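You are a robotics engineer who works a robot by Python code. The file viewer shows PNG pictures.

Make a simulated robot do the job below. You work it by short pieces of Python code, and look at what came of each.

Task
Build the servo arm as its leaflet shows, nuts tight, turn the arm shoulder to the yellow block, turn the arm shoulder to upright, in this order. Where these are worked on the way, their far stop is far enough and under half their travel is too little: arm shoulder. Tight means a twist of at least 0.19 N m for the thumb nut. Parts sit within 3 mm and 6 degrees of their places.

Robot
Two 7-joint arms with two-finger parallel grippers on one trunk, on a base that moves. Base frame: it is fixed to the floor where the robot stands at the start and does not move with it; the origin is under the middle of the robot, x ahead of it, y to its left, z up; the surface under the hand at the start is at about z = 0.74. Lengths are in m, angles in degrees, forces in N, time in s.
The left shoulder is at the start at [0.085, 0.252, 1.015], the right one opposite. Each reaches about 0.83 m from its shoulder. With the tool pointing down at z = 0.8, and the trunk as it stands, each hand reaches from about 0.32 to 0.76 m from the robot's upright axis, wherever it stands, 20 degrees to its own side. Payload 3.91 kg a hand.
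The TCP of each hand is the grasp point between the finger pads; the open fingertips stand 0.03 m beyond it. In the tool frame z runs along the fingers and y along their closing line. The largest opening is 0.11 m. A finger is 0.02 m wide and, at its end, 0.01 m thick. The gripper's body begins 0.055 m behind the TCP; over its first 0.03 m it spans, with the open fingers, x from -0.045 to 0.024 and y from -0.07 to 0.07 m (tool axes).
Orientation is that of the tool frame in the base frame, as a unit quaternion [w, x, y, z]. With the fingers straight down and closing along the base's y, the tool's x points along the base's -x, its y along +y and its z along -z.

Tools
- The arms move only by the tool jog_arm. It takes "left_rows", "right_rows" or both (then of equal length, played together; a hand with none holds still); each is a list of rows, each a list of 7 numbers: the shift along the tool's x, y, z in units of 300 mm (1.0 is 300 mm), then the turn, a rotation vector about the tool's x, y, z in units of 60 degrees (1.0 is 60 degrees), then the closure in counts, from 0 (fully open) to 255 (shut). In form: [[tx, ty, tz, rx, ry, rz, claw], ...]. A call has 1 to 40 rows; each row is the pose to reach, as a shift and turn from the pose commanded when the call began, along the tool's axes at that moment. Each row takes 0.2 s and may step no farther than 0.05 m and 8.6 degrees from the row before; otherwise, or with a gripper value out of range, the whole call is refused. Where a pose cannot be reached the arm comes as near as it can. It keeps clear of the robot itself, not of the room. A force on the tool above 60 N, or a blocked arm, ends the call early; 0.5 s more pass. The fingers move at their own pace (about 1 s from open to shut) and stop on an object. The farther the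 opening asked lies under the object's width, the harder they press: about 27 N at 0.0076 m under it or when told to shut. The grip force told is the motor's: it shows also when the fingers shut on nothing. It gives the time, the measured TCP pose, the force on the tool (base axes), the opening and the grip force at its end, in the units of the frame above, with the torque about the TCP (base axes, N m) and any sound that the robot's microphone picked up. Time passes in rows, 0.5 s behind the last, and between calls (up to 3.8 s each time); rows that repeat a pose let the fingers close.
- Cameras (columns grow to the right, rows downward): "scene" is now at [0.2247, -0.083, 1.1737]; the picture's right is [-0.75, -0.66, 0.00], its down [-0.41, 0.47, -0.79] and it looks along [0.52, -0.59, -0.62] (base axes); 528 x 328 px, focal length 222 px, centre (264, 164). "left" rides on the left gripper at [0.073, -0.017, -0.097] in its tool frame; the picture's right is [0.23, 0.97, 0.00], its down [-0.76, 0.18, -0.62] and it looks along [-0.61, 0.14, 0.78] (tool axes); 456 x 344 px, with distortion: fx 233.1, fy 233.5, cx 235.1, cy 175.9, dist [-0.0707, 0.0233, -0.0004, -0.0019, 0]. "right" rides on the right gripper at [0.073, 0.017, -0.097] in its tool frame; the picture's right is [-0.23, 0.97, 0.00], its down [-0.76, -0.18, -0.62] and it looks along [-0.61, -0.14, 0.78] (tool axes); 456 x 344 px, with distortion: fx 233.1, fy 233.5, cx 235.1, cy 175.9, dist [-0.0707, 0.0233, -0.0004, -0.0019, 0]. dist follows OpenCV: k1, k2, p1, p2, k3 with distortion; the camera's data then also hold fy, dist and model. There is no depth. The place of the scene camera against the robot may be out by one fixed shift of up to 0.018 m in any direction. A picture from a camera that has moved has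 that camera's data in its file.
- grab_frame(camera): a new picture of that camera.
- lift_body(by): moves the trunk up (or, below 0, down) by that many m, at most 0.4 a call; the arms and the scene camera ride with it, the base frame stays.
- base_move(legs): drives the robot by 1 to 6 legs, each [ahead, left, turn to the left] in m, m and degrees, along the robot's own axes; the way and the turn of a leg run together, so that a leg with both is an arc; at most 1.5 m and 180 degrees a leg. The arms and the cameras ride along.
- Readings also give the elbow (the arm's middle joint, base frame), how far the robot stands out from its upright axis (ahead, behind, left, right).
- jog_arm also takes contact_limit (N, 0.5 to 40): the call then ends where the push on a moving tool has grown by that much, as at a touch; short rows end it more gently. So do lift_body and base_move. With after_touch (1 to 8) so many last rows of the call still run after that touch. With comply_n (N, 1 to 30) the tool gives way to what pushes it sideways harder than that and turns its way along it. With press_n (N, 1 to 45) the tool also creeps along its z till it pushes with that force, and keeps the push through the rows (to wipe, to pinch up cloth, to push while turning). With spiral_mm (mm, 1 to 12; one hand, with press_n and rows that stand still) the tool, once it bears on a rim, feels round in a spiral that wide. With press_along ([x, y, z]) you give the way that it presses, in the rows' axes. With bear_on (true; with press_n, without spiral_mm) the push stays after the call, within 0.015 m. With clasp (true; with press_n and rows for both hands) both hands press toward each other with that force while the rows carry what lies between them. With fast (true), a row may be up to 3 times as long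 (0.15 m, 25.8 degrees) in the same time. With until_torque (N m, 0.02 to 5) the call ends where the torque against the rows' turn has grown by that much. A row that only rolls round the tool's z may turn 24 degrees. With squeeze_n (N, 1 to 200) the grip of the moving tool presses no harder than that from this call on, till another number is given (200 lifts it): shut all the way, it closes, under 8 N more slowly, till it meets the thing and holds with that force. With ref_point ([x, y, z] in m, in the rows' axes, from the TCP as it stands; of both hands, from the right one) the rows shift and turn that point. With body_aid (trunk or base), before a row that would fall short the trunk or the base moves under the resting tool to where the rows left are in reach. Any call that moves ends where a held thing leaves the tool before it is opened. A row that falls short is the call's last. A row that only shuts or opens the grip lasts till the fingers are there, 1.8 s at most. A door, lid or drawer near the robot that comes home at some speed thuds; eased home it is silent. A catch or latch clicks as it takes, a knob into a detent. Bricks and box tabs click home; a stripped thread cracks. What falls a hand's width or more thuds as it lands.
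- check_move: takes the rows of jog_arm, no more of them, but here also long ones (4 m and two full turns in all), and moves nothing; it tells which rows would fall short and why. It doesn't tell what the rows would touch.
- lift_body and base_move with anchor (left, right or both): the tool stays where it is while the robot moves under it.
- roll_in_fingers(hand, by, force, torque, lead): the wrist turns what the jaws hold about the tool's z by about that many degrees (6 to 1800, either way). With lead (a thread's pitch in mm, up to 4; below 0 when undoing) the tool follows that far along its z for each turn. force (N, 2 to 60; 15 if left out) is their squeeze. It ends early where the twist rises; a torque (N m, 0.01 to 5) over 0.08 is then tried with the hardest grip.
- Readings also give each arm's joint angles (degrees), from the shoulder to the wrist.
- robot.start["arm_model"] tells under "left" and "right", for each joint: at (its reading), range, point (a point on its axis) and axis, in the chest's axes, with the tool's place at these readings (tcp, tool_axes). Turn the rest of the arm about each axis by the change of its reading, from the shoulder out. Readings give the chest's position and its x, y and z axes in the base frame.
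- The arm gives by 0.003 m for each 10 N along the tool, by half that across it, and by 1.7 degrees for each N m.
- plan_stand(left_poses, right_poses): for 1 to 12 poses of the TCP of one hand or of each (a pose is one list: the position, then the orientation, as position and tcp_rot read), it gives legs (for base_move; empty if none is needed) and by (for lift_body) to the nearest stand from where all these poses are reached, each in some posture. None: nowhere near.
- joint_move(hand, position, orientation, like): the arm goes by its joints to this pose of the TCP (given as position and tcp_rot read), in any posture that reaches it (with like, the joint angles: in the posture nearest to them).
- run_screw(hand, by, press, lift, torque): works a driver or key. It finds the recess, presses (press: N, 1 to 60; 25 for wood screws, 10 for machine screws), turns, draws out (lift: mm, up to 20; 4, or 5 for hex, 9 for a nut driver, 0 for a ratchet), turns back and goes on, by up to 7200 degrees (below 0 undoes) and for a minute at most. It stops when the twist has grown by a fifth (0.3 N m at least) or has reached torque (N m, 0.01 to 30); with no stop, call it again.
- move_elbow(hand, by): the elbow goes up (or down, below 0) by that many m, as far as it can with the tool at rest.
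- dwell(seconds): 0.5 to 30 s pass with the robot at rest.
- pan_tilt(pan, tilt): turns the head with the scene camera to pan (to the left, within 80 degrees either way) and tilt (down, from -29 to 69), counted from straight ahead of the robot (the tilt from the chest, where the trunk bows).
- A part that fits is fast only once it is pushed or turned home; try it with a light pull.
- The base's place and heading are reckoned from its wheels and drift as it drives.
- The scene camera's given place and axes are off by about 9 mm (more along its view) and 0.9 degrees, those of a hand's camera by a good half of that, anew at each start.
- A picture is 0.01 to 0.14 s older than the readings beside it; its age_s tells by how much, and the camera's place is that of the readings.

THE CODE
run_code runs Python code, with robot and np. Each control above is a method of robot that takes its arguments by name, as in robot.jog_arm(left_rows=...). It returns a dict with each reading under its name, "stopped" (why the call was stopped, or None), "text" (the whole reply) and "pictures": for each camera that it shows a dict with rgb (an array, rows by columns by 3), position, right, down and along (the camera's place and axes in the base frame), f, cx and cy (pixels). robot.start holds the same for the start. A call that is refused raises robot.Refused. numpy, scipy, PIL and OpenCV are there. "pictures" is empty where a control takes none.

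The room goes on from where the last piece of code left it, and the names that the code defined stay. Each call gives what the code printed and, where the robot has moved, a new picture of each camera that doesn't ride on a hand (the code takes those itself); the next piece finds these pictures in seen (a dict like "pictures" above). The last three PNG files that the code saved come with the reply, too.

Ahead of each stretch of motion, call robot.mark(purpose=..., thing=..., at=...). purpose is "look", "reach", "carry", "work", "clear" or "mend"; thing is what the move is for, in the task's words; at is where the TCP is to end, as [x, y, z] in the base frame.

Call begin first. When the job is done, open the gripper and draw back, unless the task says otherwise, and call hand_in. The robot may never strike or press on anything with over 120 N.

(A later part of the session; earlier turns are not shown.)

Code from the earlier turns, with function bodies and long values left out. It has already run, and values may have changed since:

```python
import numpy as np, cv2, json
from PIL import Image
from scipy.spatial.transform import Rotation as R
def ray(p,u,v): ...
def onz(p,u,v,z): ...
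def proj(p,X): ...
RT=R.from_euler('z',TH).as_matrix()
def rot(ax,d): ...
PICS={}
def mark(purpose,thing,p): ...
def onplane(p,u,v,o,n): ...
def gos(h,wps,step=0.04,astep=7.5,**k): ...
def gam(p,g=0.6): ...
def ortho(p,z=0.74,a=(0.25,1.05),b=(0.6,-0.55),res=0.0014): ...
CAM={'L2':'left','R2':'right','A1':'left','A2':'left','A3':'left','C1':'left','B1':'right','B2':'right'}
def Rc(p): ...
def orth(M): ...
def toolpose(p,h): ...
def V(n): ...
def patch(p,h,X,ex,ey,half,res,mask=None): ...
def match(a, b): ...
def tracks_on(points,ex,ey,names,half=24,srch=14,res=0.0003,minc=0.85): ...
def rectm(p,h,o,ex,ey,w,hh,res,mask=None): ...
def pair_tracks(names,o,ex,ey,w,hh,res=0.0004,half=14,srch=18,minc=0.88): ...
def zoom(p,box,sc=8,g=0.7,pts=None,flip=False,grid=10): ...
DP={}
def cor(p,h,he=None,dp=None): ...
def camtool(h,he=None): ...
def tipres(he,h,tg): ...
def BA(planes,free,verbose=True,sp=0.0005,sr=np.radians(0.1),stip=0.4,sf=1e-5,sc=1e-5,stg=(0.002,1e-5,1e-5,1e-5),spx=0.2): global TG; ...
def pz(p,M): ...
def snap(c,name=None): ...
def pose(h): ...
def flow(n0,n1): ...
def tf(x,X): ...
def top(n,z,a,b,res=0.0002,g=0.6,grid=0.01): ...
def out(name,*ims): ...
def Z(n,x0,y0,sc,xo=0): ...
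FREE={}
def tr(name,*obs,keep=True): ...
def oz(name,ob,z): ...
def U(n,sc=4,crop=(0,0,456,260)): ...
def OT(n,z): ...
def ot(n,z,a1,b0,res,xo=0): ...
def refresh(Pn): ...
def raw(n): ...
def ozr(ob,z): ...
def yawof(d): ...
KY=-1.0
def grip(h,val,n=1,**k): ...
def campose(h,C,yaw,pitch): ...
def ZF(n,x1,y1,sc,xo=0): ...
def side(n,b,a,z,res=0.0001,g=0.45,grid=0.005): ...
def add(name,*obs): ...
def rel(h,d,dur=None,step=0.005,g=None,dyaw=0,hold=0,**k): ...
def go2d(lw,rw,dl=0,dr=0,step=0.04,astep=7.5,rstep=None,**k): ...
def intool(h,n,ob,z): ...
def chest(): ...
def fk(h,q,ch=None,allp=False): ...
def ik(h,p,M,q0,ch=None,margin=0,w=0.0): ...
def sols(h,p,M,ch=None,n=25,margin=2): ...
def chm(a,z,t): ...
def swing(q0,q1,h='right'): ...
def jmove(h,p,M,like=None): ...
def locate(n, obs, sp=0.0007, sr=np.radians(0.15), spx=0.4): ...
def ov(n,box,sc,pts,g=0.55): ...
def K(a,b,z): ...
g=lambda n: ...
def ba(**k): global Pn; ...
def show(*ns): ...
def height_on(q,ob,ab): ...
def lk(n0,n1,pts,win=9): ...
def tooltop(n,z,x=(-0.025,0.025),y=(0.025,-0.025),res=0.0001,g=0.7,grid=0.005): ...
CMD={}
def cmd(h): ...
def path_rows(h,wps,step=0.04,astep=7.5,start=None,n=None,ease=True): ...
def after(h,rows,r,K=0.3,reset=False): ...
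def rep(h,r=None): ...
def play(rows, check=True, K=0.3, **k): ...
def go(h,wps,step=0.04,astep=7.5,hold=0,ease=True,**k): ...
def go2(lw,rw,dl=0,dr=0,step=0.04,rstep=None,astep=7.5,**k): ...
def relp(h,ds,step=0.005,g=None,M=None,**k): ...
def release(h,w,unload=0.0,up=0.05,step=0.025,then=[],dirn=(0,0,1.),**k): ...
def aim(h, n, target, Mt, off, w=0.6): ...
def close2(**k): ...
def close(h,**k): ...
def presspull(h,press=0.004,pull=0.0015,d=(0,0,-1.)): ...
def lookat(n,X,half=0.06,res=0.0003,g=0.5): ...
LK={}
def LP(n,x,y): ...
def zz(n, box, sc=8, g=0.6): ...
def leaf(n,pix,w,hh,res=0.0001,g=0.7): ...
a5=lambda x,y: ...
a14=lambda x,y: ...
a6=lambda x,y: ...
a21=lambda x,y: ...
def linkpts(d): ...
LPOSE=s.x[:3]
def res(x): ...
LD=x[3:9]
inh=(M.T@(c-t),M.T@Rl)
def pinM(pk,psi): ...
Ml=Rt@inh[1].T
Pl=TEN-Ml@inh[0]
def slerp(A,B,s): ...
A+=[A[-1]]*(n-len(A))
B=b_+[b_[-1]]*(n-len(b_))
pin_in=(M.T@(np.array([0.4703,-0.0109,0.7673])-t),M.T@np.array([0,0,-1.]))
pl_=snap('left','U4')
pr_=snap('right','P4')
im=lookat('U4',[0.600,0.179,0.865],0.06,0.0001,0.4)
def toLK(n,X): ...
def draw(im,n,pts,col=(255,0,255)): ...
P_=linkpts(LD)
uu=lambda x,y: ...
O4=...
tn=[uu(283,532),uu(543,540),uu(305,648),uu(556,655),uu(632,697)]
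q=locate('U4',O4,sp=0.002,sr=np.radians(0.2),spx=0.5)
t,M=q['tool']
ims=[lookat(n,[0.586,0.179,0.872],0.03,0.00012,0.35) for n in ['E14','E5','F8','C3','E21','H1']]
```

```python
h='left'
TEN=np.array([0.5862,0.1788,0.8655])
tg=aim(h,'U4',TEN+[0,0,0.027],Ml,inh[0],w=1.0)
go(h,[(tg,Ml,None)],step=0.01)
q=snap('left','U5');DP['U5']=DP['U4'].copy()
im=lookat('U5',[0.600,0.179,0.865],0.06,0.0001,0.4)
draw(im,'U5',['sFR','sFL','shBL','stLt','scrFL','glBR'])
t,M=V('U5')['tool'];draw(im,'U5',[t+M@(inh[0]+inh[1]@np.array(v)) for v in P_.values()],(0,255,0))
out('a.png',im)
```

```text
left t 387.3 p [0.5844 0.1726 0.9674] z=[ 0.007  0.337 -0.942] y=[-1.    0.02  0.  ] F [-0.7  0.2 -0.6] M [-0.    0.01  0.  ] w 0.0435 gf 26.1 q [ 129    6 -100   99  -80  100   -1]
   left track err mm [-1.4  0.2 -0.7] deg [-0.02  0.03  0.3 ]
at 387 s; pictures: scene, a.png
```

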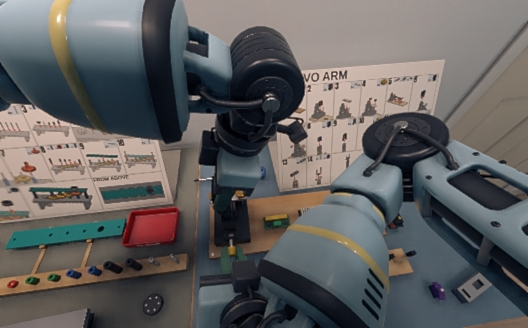

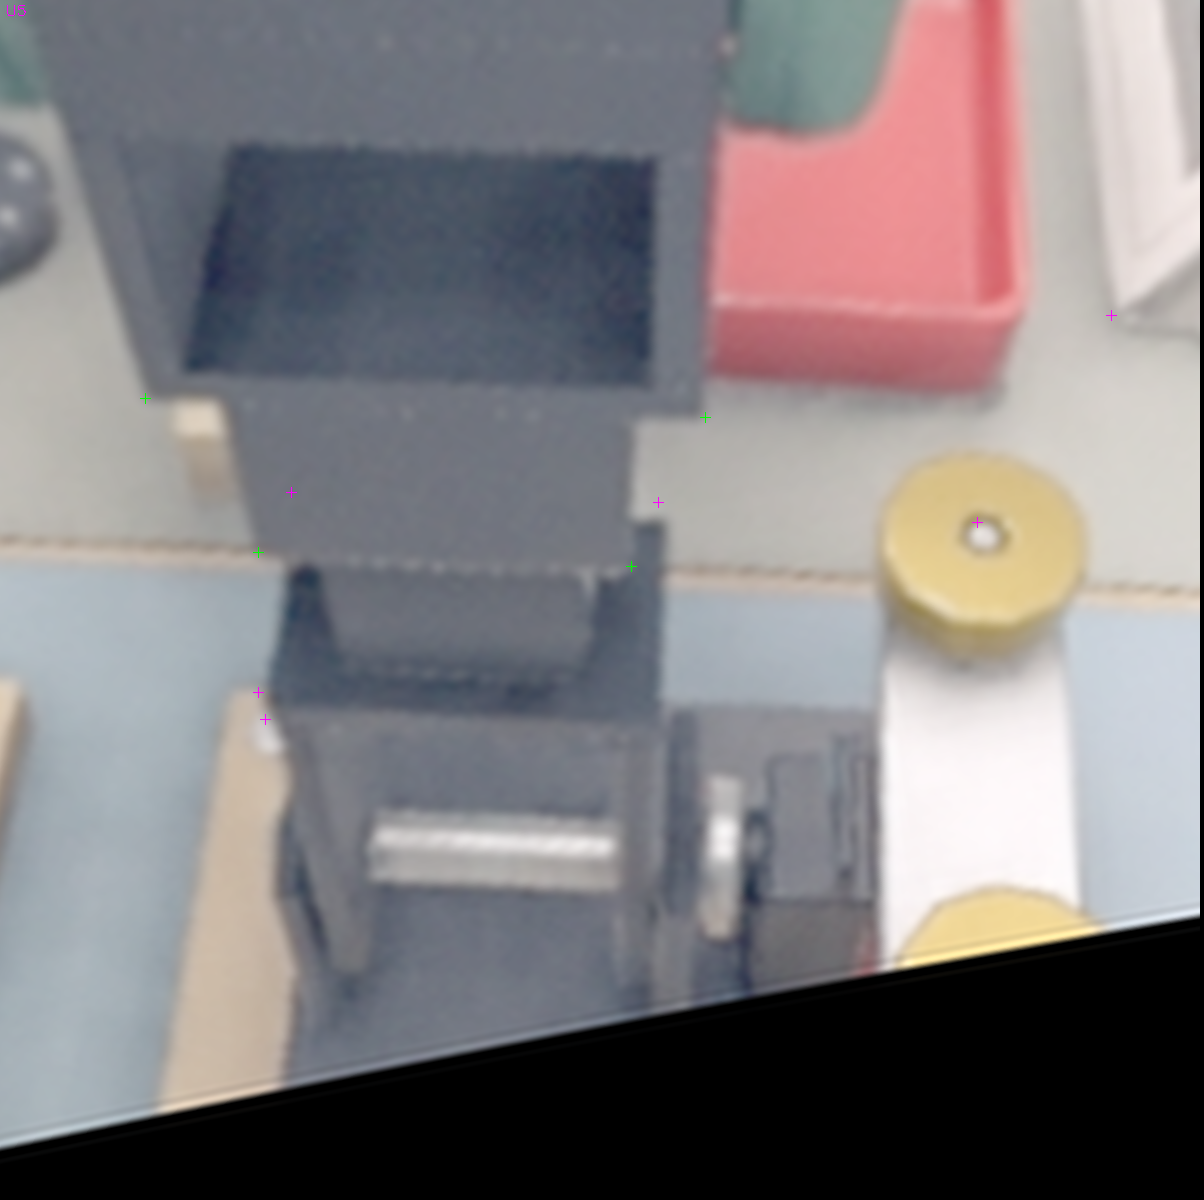

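```python
uu=lambda x,y:LP('U5',x,y)
O5=[('sFR',uu(269,704)),('shBL',uu(667,520)),('stLt',uu(985,535)),('scrFL',uu(274,734)),('glBR',uu(1118,318)),(np.array([0.6056,0.1661,0.8655]),uu(662,724))]
DP.pop('U5');q=locate('U5',O5,sp=0.002,sr=np.radians(0.2),spx=0.5)
t,M=q['tool'];lb=t+M@inh[0];print('link bottom',lb*1e3,R.from_matrix(M@inh[1]).as_rotvec()*57.3)
```

```text
U5 dp mm [ 1.61 -0.31  0.52] [-0.01  0.1  -0.12] res [ 0.2 -0.3 -0.1  0.5  0.   0.   0.   0.7  0.1 -0.7 -0.2 -0.3]
link bottom [586.1986 178.6963 892.2829] [-0.0323  0.1384 -0.8187]
at 387 s; pictures: none, as the robot has not moved
```

```python
h='left'
r=relp(h,[(0,0,-0.031)],step=0.004,contact_limit=7)
q=snap('left','U6');DP['U6']=DP['U5'].copy()
t,M=V('U6')['tool'];print('link bottom',(t+M@inh[0])*1e3)
im=lookat('U6',[0.600,0.179,0.865],0.06,0.00012,0.4)
draw(im,'U6',['sFR','sFL','shBL','stLt','scrFL','glBR'])
out('a.png',im,lookat('U6',[0.55,0.179,0.875],0.06,0.00012,0.5))
```

```text
left t 389.5 p [0.5855 0.1726 0.944 ] z=[ 0.003  0.337 -0.942] y=[-1.     0.02   0.003] F [ 0.2 -1.4 -1.4] M [-0.01  0.1  -0.01] w 0.0435 gf 26.9 q [ 128    5 -102   98  -81   97    0]
    ['heard: snap', "stopped in row 8 (left hand): the force on the tool changed by as much as was asked; the commanded pose now lies on the row's line, as far along as the tool got"]
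link bottom [587.0543 178.7718 868.853 ]
at 389 s; pictures: scene
```

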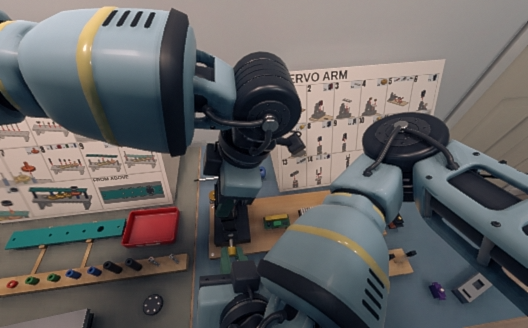

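```python
h='left'
mark('work','upper link',pose(h)[0])
presspull(h,0.005,0.0015)
q=snap('left','U7');DP['U7']=DP['U5'].copy()
t,M=V('U7')['tool'];print('link bottom',(t+M@inh[0])*1e3)
im=lookat('U7',[0.600,0.179,0.865],0.06,0.00012,0.4)
draw(im,'U7',['sFR','sFL','shBL','stLt','scrFL','glBR'])
draw(im,'U7',[t+M@(inh[0]+inh[1]@np.array(v)) for v in P_.values()],(0,255,0))
out('c.png',im,lookat('U7',[0.55,0.179,0.875],0.06,0.00012,0.5))
```

```text
left t 390.5 p [0.5855 0.1725 0.9439] z=[ 0.003  0.338 -0.941] y=[-1.     0.019  0.004] F [ 0.8  1.9 12. ] M [ 0.05  0.18 -0.05] w 0.0435 gf 27.4 q [ 128    5 -102   98  -81   97   -1]
   left track err mm [ 0.  -0.1  5. ] deg [0.08 0.01 0.01]
left t 391.6 p [0.5855 0.1727 0.9439] z=[ 0.003  0.338 -0.941] y=[-1.     0.02   0.003] F [ 2.9 -1.5 -3. ] M [0.05 0.15 0.03] w 0.0435 gf 26.3 q [ 128    5 -102   98  -81   97    0]
   left track err mm [-0.   0.  -1.5] deg [ 0.03  0.01 -0.  ]
link bottom [587.0415 178.8538 868.8164]
at 392 s; pictures: scene
```

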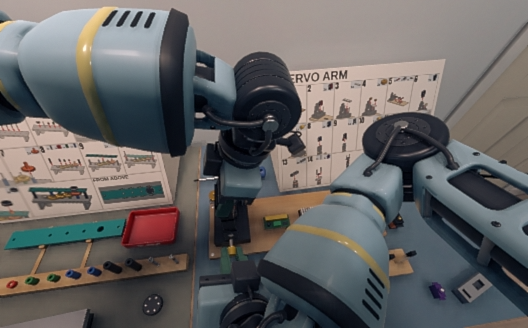

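```python
out('a.png',im);out('b.png',lookat('U7',[0.55,0.179,0.875],0.06,0.00012,0.5))
```

```text
at 392 s; pictures: a.png, b.png
```

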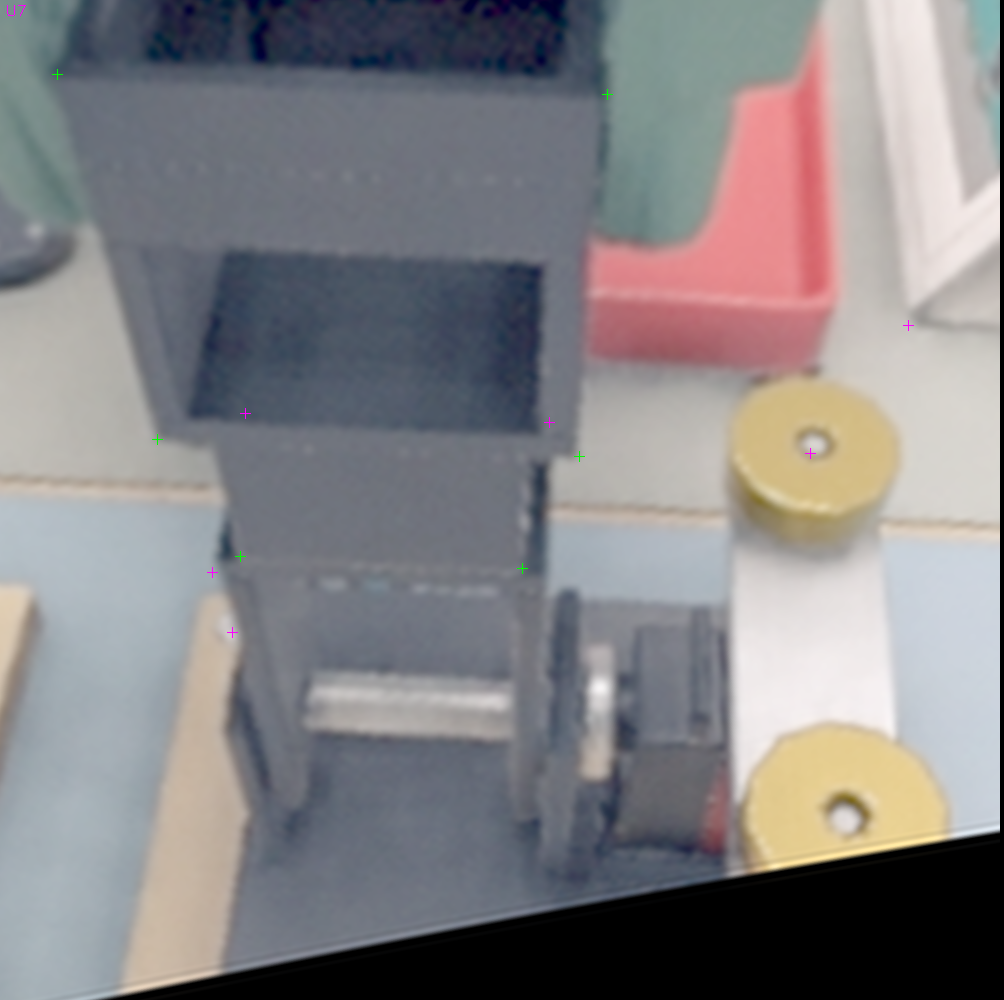

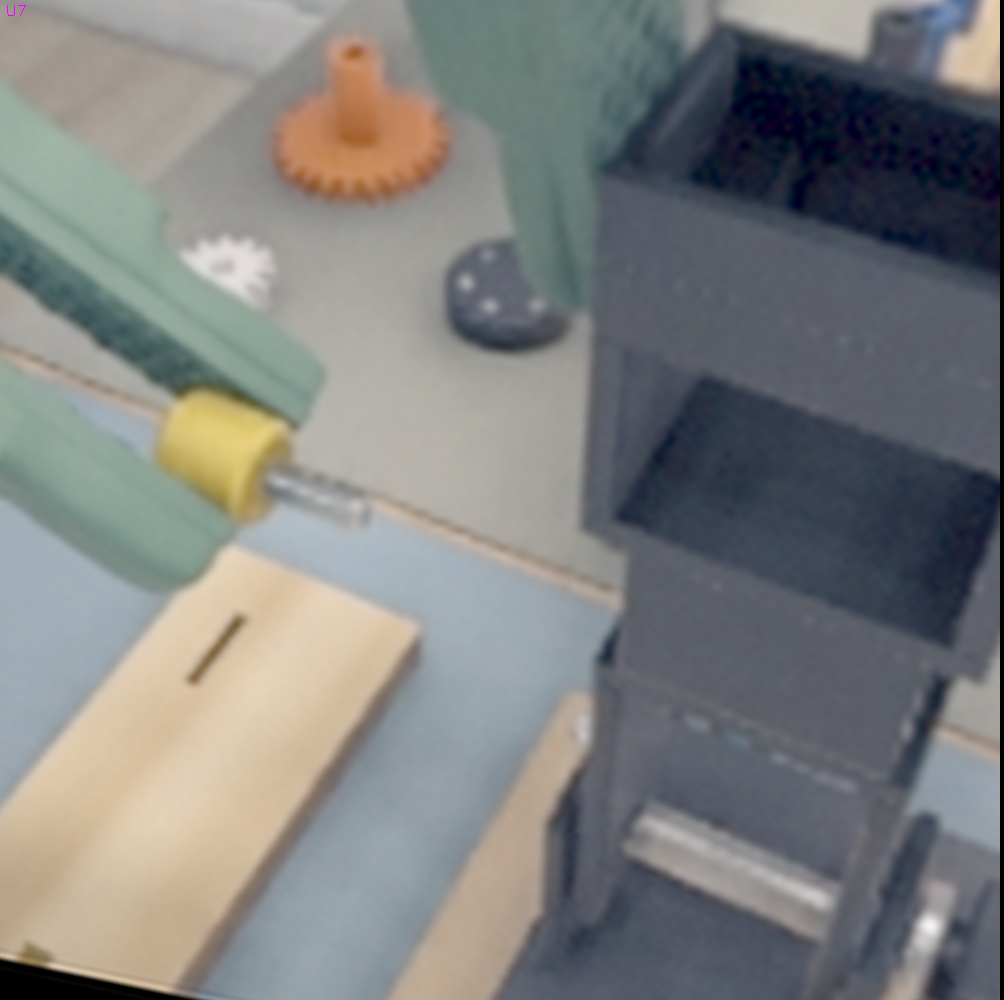

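```python
uu=lambda x,y:LP('U7',x,y)
lookat('U7',[0.600,0.179,0.865],0.06,0.00012,0.4)
O7=[('sFR',uu(219,563)),('stLt',uu(814,444)),('stRt',uu(846,817)),('glBR',uu(913,317)),(np.array([0.6056,0.1661,0.8655]),uu(546,578))]
DP.pop('U7');q=locate('U7',O7,sp=0.002,sr=np.radians(0.2),spx=0.5)
t,M=q['tool'];print('link bottom',(t+M@inh[0])*1e3,R.from_matrix(M@inh[1]).as_rotvec()*57.3)
# hole height on the link from the old views
Rz=rot('z',LPOSE[2]);c=np.array([LPOSE[0],LPOSE[1],0.74])
for n in ['E5','E6']:
    u,v=FREE['uh'][1][n];print(n,Rz.T@(onplane(V(n),u,v,c+Rz[:,0]*0.016,Rz[:,0])-c)*1e3)
q=snap('right','P5')
im=lookat('P5',[0.565,0.165,0.815],0.08,0.00016,0.45)
draw(im,'P5',['axle','bbFL','bbFR','btFL','sFR','sFL','stLt','stRt','pinH','btBR','bbBR','glBR'])
out('a.png',im)
```

```text
U7 dp mm [ 1.35 -1.99  0.82] [-0.14  0.2  -0.02] res [-0.   0.6  0.2  0.1  0.  -0.6  0.4 -0.1 -0.4  0.1]
link bottom [586.6465 176.9964 869.0931] [-0.1202  0.4148 -0.6987]
E5 [16.     -0.3373  9.4548]
E6 [16.     -0.3235 11.1554]
at 392 s; pictures: a.png
```

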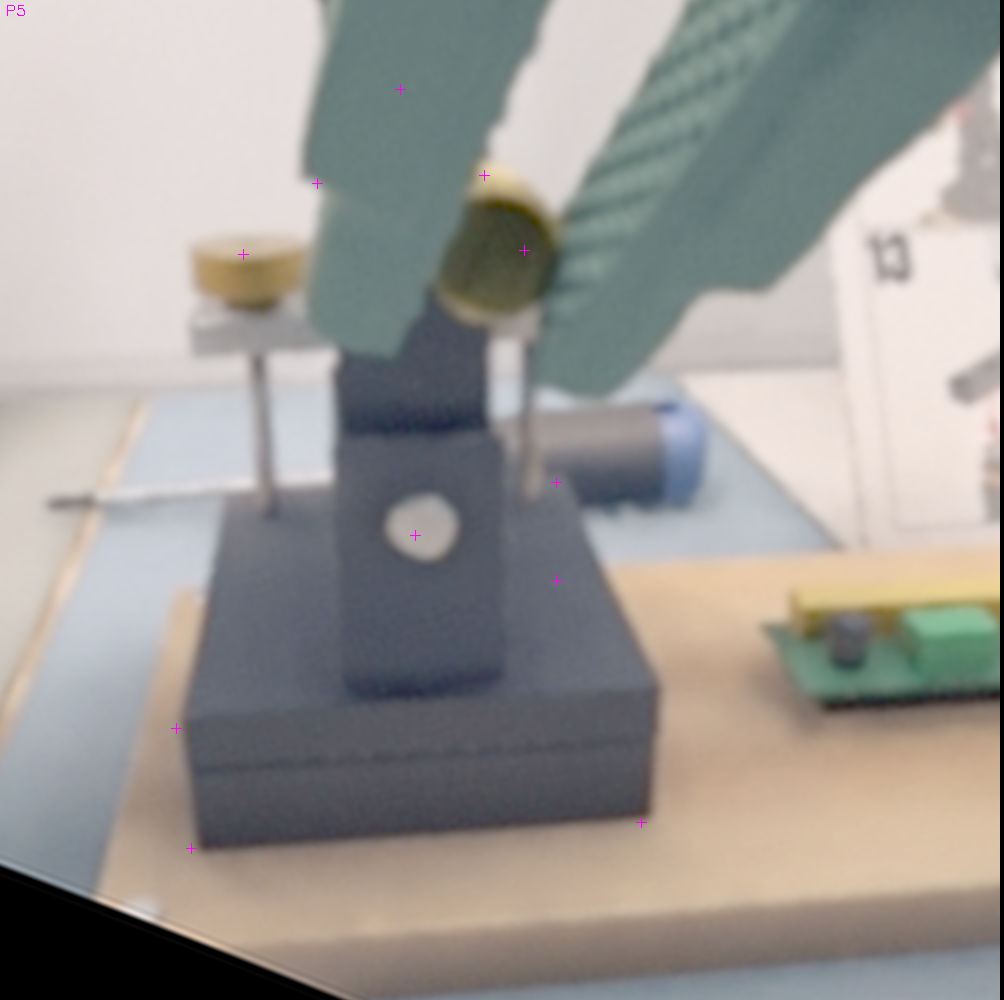

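```python
pp=lambda x,y:LP('P5',x,y)
O=[('axle',pp(422,527)),('bbFL',pp(200,849)),('bbFR',pp(650,817)),('btFL',pp(186,721)),('btBR',pp(571,478)),('stLf',pp(270,514)),('stRf',pp(531,500))]
phd=pp(498,262)
q=locate('P5',O,sp=0.002,sr=np.radians(0.2),spx=0.5)
t,M=q['tool'];hd=t+M@pin_in[0];dr=M@pin_in[1];print('head',hd*1e3,dr, 'seen',onplane(q,phd[1],phd[2],hd,dr)*1e3)
im=lookat('U7',[0.525,0.172,0.868],0.03,0.00006,0.7)
draw(im,'U7',[hd,hd+dr*0.0123,hd+dr*0.0265])
out('a.png',im)
```

```text
P5 dp mm [ 0.92  1.16 -1.37] [ 0.1  -0.07  0.13] res [-0.6 -0.2  0.5  0.9 -0.4 -0.1  0.1 -0.6  1.  -0.7 -0.3 -0.1 -0.1  0.5]
head [507.2754 175.8771 864.5397] [ 0.9997 -0.0235 -0.0007] seen [507.2528 174.9568 863.181 ]
at 392 s; pictures: a.png
```

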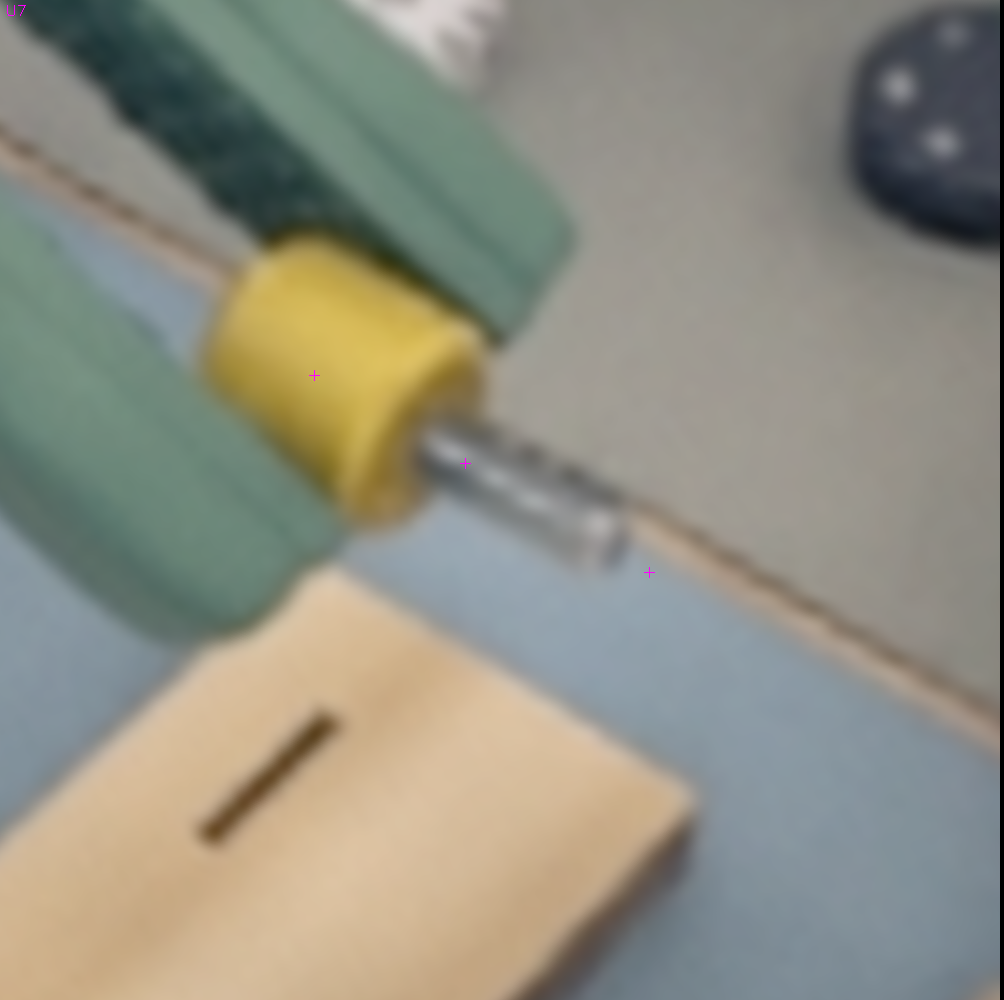

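```python
h='right'
t,M=V('P5')['tool'];pin_in=(M.T@(np.array([0.504,0.1757,0.8642])-t),pin_in[1]);tip_in=pin_in[0]+0.0263*pin_in[1];print(pin_in,tip_in)
ax=rot('z',KY)[:,0];HOLE=np.array([0.5703,0.1790,0.8777])
cur=M@pin_in[1];Mt=R.align_vectors([ax],[cur])[0].as_matrix()@M
tg=aim(h,'P5',HOLE-0.006*ax,Mt,tip_in,w=1.0)
mark('carry','yellow pin',tg+0.02*ax)
go(h,[(tg-0.012*ax,Mt,None),(tg,Mt,None)],step=0.013)
snap('right','P6');DP['P6']=DP['P5'].copy();snap('left','U8');DP['U8']=DP['U7'].copy()
im=lookat('P6',[0.565,0.17,0.83],0.08,0.00016,0.45)
draw(im,'P6',['axle','bbFL','bbFR','btFL','sFR','sFL','stLf','stRf',HOLE,'btBR'])
t,M=V('P6')['tool'];draw(im,'P6',[t+M@pin_in[0]],(0,255,0));print((t+M@tip_in)*1e3,M@pin_in[1])
im2=lookat('U8',[0.56,0.179,0.877],0.03,0.000075,0.55)
draw(im2,'U8',[HOLE,HOLE-0.006*ax,HOLE-0.02*ax,'sFR'])
out('a.png',im,im2)
```

```text
(array([ 0.001 , -0.0004,  0.0209]), array([-0.6414, -0.0052,  0.7672])) [-0.0159 -0.0006  0.0411]
Traceback (most recent call last):
  File "code150", line 6, in <module>
    mark('carry','yellow pin',tg+0.02*ax)
    ~~~~^^^^^^^^^^^^^^^^^^^^^^^^^^^^^^^^^
  File "code6", line 68, in mark
    def mark(purpose,thing,p): robot.mark(purpose=purpose,thing=thing,at=[float(x) for x in W(p)])
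                                                                                            ~^^^
  File "code6", line 5, in W
    def W(p): return O+RT@np.array(p,float)      # table -> base
                     ~^~~~~~~~~~~~~~~~~~~~~
ValueError: setting an array element with a sequence. The requested array has an inhomogeneous shape after 2 dimensions. The detected shape was (7, 2) + inhomogeneous part.
at 392 s; pictures: none, as the robot has not moved
```

```python
O=np.array([0.039,-0.38,0.0])
print(pose('right')[0],raw('P5')['tool'][0],pose('left')[0],raw('U7')['tool'][0]);print(np.degrees(np.arctan2(RT[1,0],RT[0,0])))
print((pose('right')[0]-raw('P5')['tool'][0])*1e3,(pose('left')[0]-raw('U7')['tool'][0])*1e3)
```

```text
[0.4876 0.1715 0.8793] [0.4876 0.1715 0.8793] [0.5855 0.1727 0.9439] [0.5855 0.1727 0.9439]
-15.1
[0. 0. 0.] [0. 0. 0.]
at 392 s; pictures: none, as the robot has not moved
```

```python
h='right'
mark('carry','yellow pin',tg+0.02*ax)
go(h,[(tg-0.012*ax,Mt,None),(tg,Mt,None)],step=0.013)
snap('right','P6');DP['P6']=DP['P5'].copy();snap('left','U8');DP['U8']=DP['U7'].copy()
im=lookat('P6',[0.565,0.17,0.83],0.08,0.00016,0.45)
draw(im,'P6',['axle','bbFL','bbFR','btFL','sFR','sFL','stLf','stRf',HOLE,'btBR'])
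t,M=V('P6')['tool'];draw(im,'P6',[t+M@pin_in[0]],(0,255,0));print((t+M@tip_in)*1e3,M@pin_in[1])
im2=lookat('U8',[0.56,0.179,0.877],0.03,0.000075,0.55)
draw(im2,'U8',[HOLE,HOLE-0.006*ax,HOLE-0.02*ax,'sFR'])
out('a.png',im,im2)
```

```text
right t 393.3 p [0.5225 0.1761 0.8925] z=[ 0.769  0.159 -0.619] y=[0.012 0.965 0.263] F [-0.6  0.  -0.5] M [-0.04 -0.01  0.01] w 0.0138 gf 26.7 q [ 105    6 -109  134   21 -109  133]
   right track err mm [-0.  -0.4  1. ] deg [ 0.05  0.07 -0.02]
[565.1908 180.0213 877.362 ] [ 0.9999 -0.0155 -0.    ]
at 393 s; pictures: scene, a.png
```

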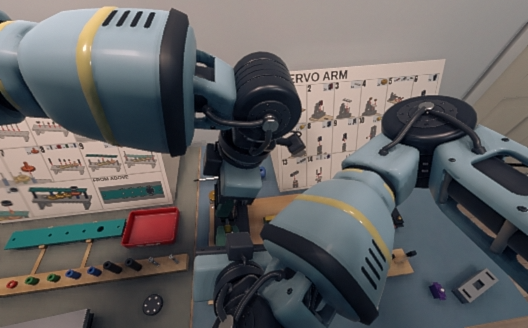

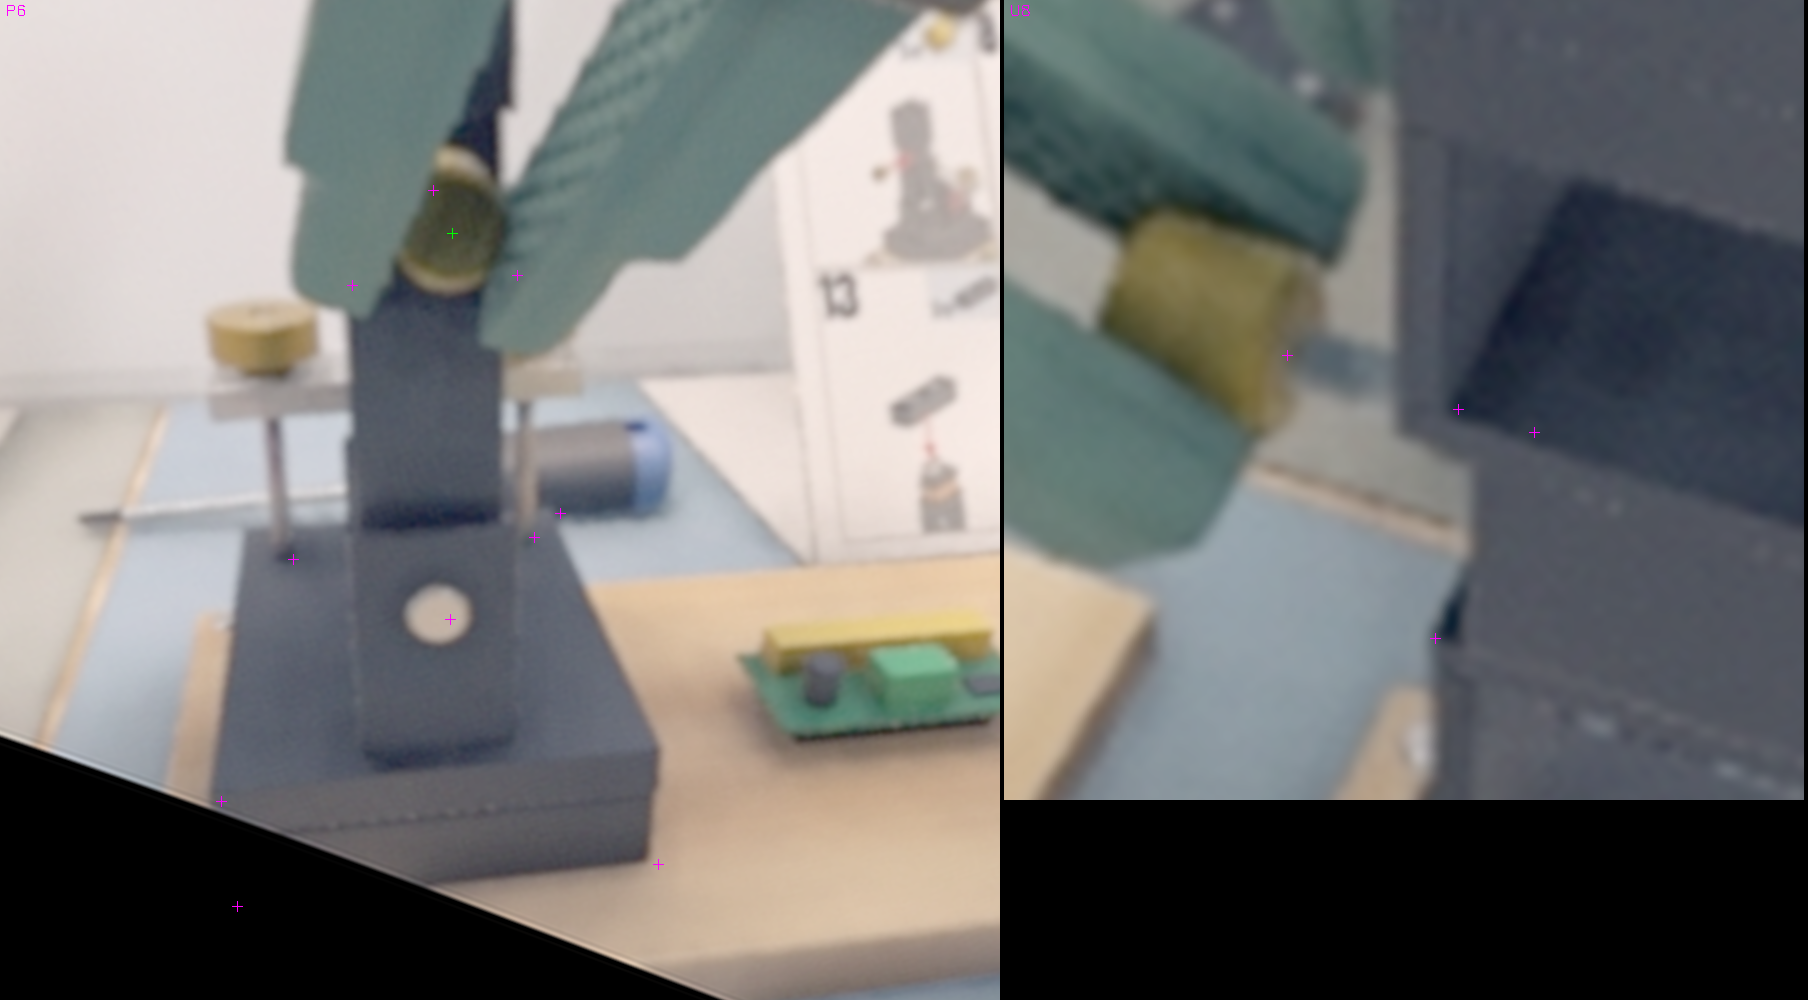

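```python
pp=lambda x,y:LP('P6',x,y)
OB6=[('axle',pp(438,614)),('bbFR',pp(648,859)),('btBR',pp(557,510)),('stLf',pp(283,556)),('stRf',pp(526,538))]
edges=[pp(349,330),pp(502,365),pp(352,440),pp(502,440),pp(516,108),pp(499,130)]
DP.pop('P6');q=locate('P6',OB6,sp=0.002,sr=np.radians(0.2),spx=0.5)
t,M=q['tool'];print('tip',(t+M@tip_in)*1e3,M@pin_in[1])
for e_,a_ in zip(edges,[0.5675,0.5675,0.5675,0.5675,0.565,0.5703]): print((onplane(q,e_[1],e_[2],np.array([a_,0.179,0]),ax)*1e3).round(1))
ob=LP('U8',1365-1004,373);qq=V('U8');o,d=ray(qq,ob[1],ob[2])
for b_ in [0.177,0.178,0.179,0.180]: print((o+d*(b_-o[1])/d[1])*1e3)
```

```text
P6 dp mm [-0.34 -0.29 -1.55] [ 0.02 -0.07  0.11] res [-0.3 -0.1 -0.1 -0.2  0.8 -0.6 -0.5  0.3  0.3  0.6]
tip [563.9332 178.5396 877.1766] [ 0.9999 -0.0159  0.0001]
[567.7 190.7 857.7]
[567.3 167.5 851.1]
[567.7 191.2 840.1]
[567.3 167.5 838.7]
[564.8 166.1 889. ]
[570.1 167.6 885.6]
[557.7095 177.     881.1939]
[557.2882 178.     879.9756]
[556.8669 179.     878.7573]
[556.4456 180.     877.539 ]
at 393 s; pictures: none, as the robot has not moved
```

```python
h='right'
mark('work','yellow pin',pose(h)[0]+0.02*ax)
r=relp(h,[0.003*ax+[0,0.0005,0.0001],0.023*ax+[0,0.0005,0.0001]],step=0.003,contact_limit=7)
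snap('right','P7');DP['P7']=DP['P6'].copy();snap('left','U9');DP['U9']=DP['U7'].copy()
t,M=V('P7')['tool'];print('tip',(t+M@tip_in)*1e3)
im=lookat('P7',[0.565,0.17,0.85],0.05,0.000125,0.45)
im2=lookat('U9',[0.56,0.179,0.877],0.03,0.000075,0.55)
out('a.png',im,im2)
```

```text
right t 395.2 p [0.5371 0.1753 0.8913] z=[ 0.771  0.157 -0.618] y=[0.013 0.965 0.262] F [ 4.   0.2 -0.3] M [ 0.01 -0.01  0.04] w 0.0138 gf 26.9 q [ 105    8 -108  132   21 -106  131]
    ["stopped in row 7 (right hand): the force on the tool changed by as much as was asked; the commanded pose now lies on the row's line, as far along as the tool got"]
tip [578.5184 177.6861 876.0281]
at 395 s; pictures: scene, a.png
```

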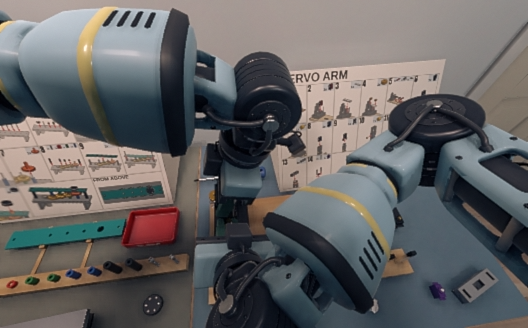

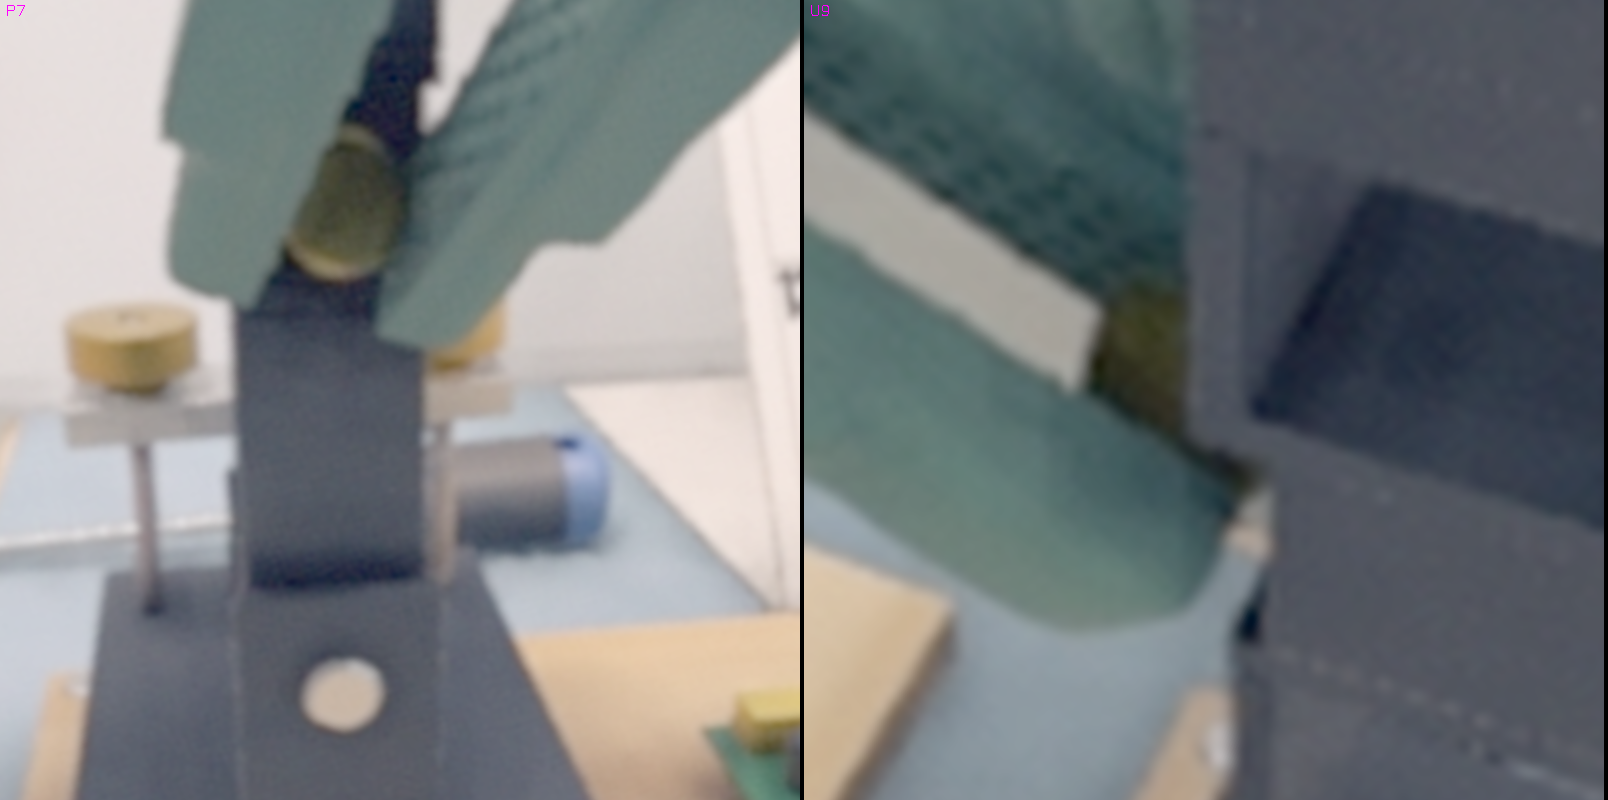

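```python
h='right'
r=relp(h,[0.010*ax],step=0.002,contact_limit=18)
snap('right','P8');DP['P8']=DP['P6'].copy();snap('left','U10');DP['U10']=DP['U7'].copy()
t,M=V('P8')['tool'];print('tip',(t+M@tip_in)*1e3);rep('left')
im=lookat('P8',[0.565,0.17,0.85],0.05,0.000125,0.45)
im2=lookat('U10',[0.56,0.179,0.877],0.03,0.000075,0.55)
out('a.png',im,im2)
```

```text
right t 396.6 p [0.5397 0.1749 0.8921] z=[ 0.763  0.159 -0.627] y=[0.013 0.965 0.26 ] F [-10.   -2.9  -2.8] M [-0.06  0.24 -0.08] w 0.0138 gf 27.3 q [ 105    8 -108  132   21 -105  130]
    ['heard: snap']
   right track err mm [-7.4 -0.2  0.9] deg [-0.11  0.65  0.18]
tip [580.9573 177.4328 876.4113]
left t 396.6 p [0.5855 0.1726 0.9439] z=[ 0.004  0.338 -0.941] y=[-1.     0.019  0.003] F [ 3.5  0.6 -1.3] M [-0.02  0.1   0.04] w 0.0435 gf 27.1 q [ 128    5 -102   98  -81   97    0]
    ['heard: snap']
at 397 s; pictures: scene, a.png
```

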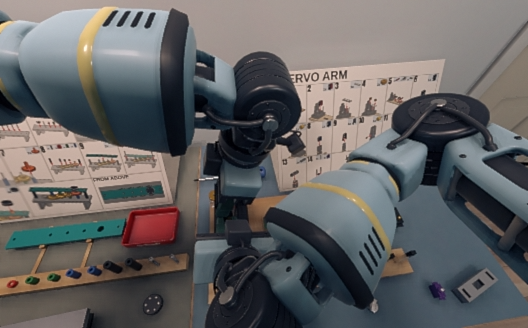

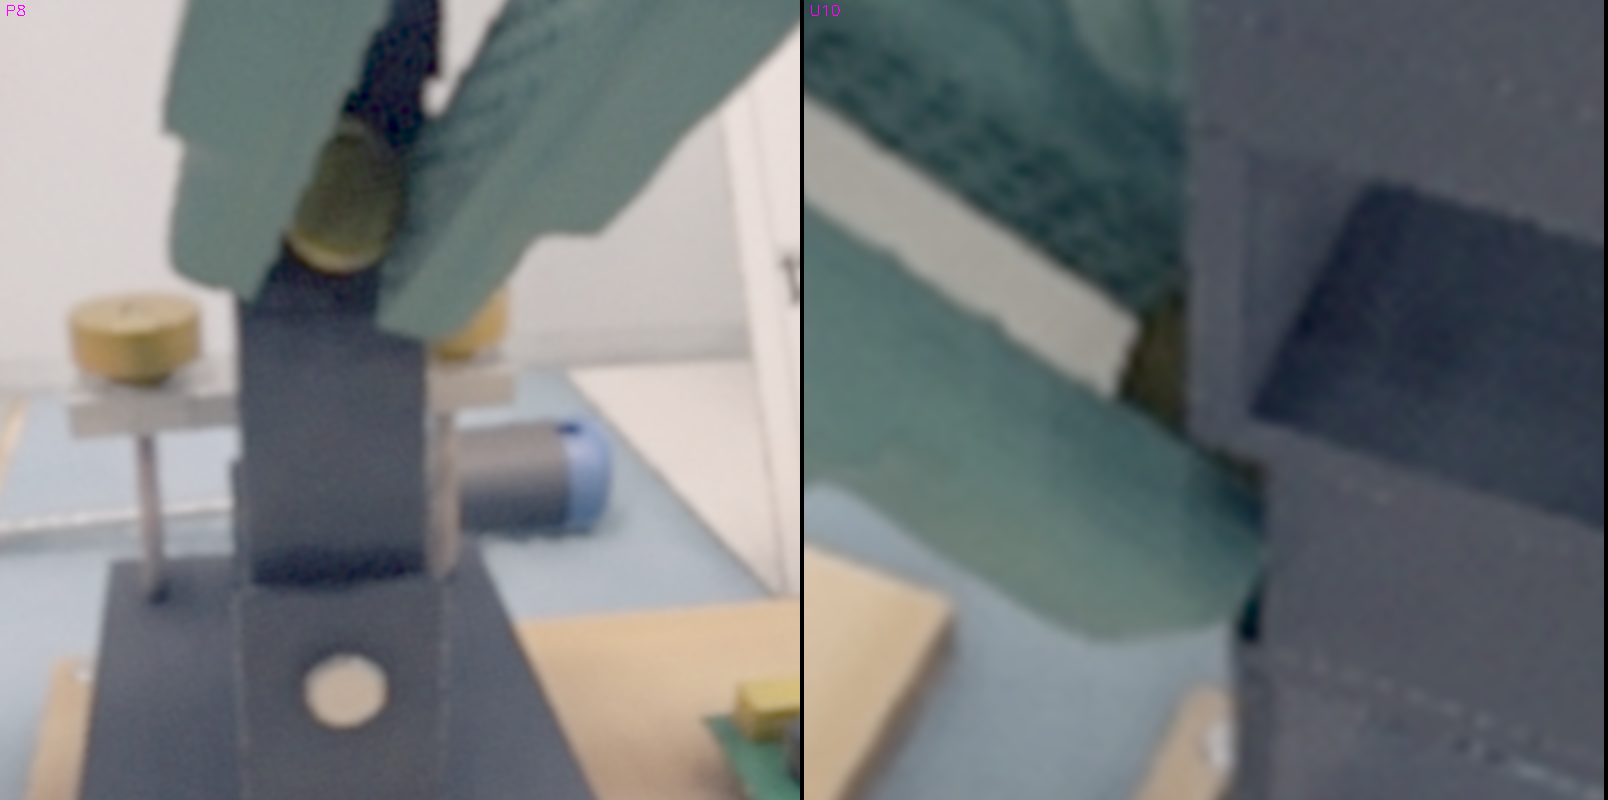

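```python
h='right'
r=relp(h,[-0.0105*ax+[0,0.0005,0.0005]],step=0.004,hold=2,K=0.0)
CMD.pop('right');
# pictures of the blue servo and of the forearm link
X=[0.472,-0.068,0.77]
ims=[lookat(n,X,0.04,0.00016,0.5) for n in ['P1','P2','D2','D3','H9','G7']]
Image.fromarray(np.vstack([np.hstack(ims[:3]),np.hstack(ims[3:])])).save('a.png')
X=np.array([0.46,0.845,0.79])
for n in PICS:
    q=V(n) if CAM.get(n) in('left','right') else PICS[n]
    u,v=proj(q,X[None])[0];d=(X-q['position'])@q['along']
    if d>0 and 0<u<q['rgb'].shape[1] and 0<v<(230 if CAM.get(n) in('left','right') else 330): print(n,CAM.get(n),q['position'].round(3),round(u),round(v),round(np.linalg.norm(X-q['position']),2))
```

```text
right t 397.7 p [0.5379 0.1745 0.8923] z=[ 0.769  0.153 -0.621] y=[0.017 0.966 0.259] F [ 7.3 -0.2 -5.5] M [-0.04  0.16 -0.03] w 0.0138 gf 27.1 q [ 105    8 -108  132   21 -106  131]
   right track err mm [ 3.6 -1.3  0.2] deg [-0.14  0.03 -0.21]
S4 None [0.207 0.08  1.159] 201 86 0.89
S6 scene [0.147 0.092 1.285] 273 110 0.95
F4 right [ 0.63  -0.07   0.966] 411 161 0.95
F5 right [ 0.63  -0.07   0.967] 410 162 0.95
F6 right [ 0.632 -0.071  0.968] 411 161 0.95
U4 left [0.603 0.068 1.051] 240 230 0.83
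at 398 s; pictures: scene, a.png
```

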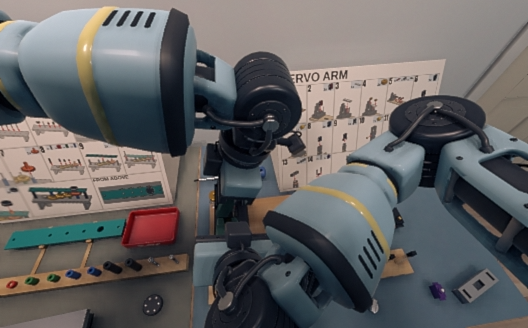

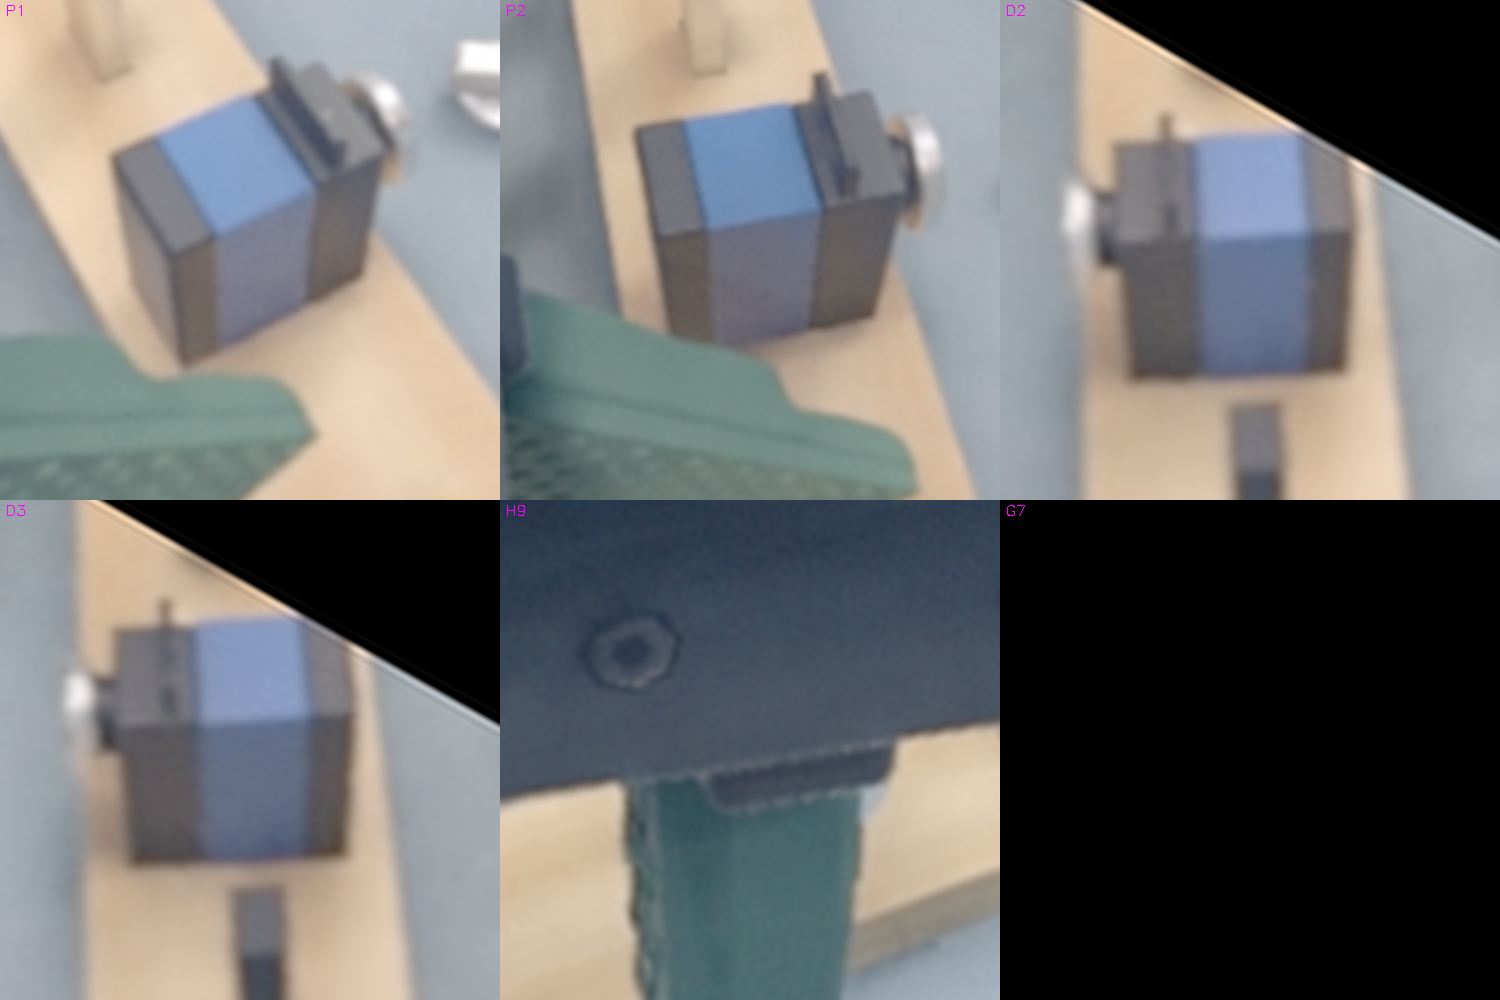

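```python
pm,Mm=pose('right');CMD['right']=(pm-np.array([0.0036,-0.0013,0.0002])*0.8,Mm)
b1=lambda x,y:LP('P1',x,y);b2=lambda x,y:LP('P2',x-500,y)
BT={}
for k,o1,o2 in [('BL',b1(176,254),b2(657,236)),('BR',b1(112,155),b2(635,130)),('FR',b1(320,62),b2(868,90)),('FL',b1(383,157),b2(902,192))]:
    print(k,ozr(o1,0.790)*1e3,ozr(o2,0.790)*1e3);BT[k]=(ozr(o1,0.790)+ozr(o2,0.790))/2
print(ozr(b1(187,364),0.750)*1e3,ozr(b1(361,274),0.750)*1e3,ozr(b2(873,316),0.750)*1e3)
X=[0.46,0.845,0.79]
out('a.png',*[lookat(n,X,0.15,0.0006,0.6) for n in ['S4','S6','F4']])
```

```text
BL [487.0044 -63.009  790.    ] [486.6454 -61.3946 790.    ]
BR [487.0504 -82.4382 790.    ] [486.494  -80.1717 790.    ]
FR [451.4744 -81.4623 790.    ] [450.9803 -79.6641 790.    ]
FL [452.9315 -61.8343 790.    ] [451.6961 -60.7054 790.    ]
[486.8297 -64.0009 750.    ] [451.7812 -63.4708 750.    ] [451.1884 -61.4785 750.    ]
at 398 s; pictures: a.png
```

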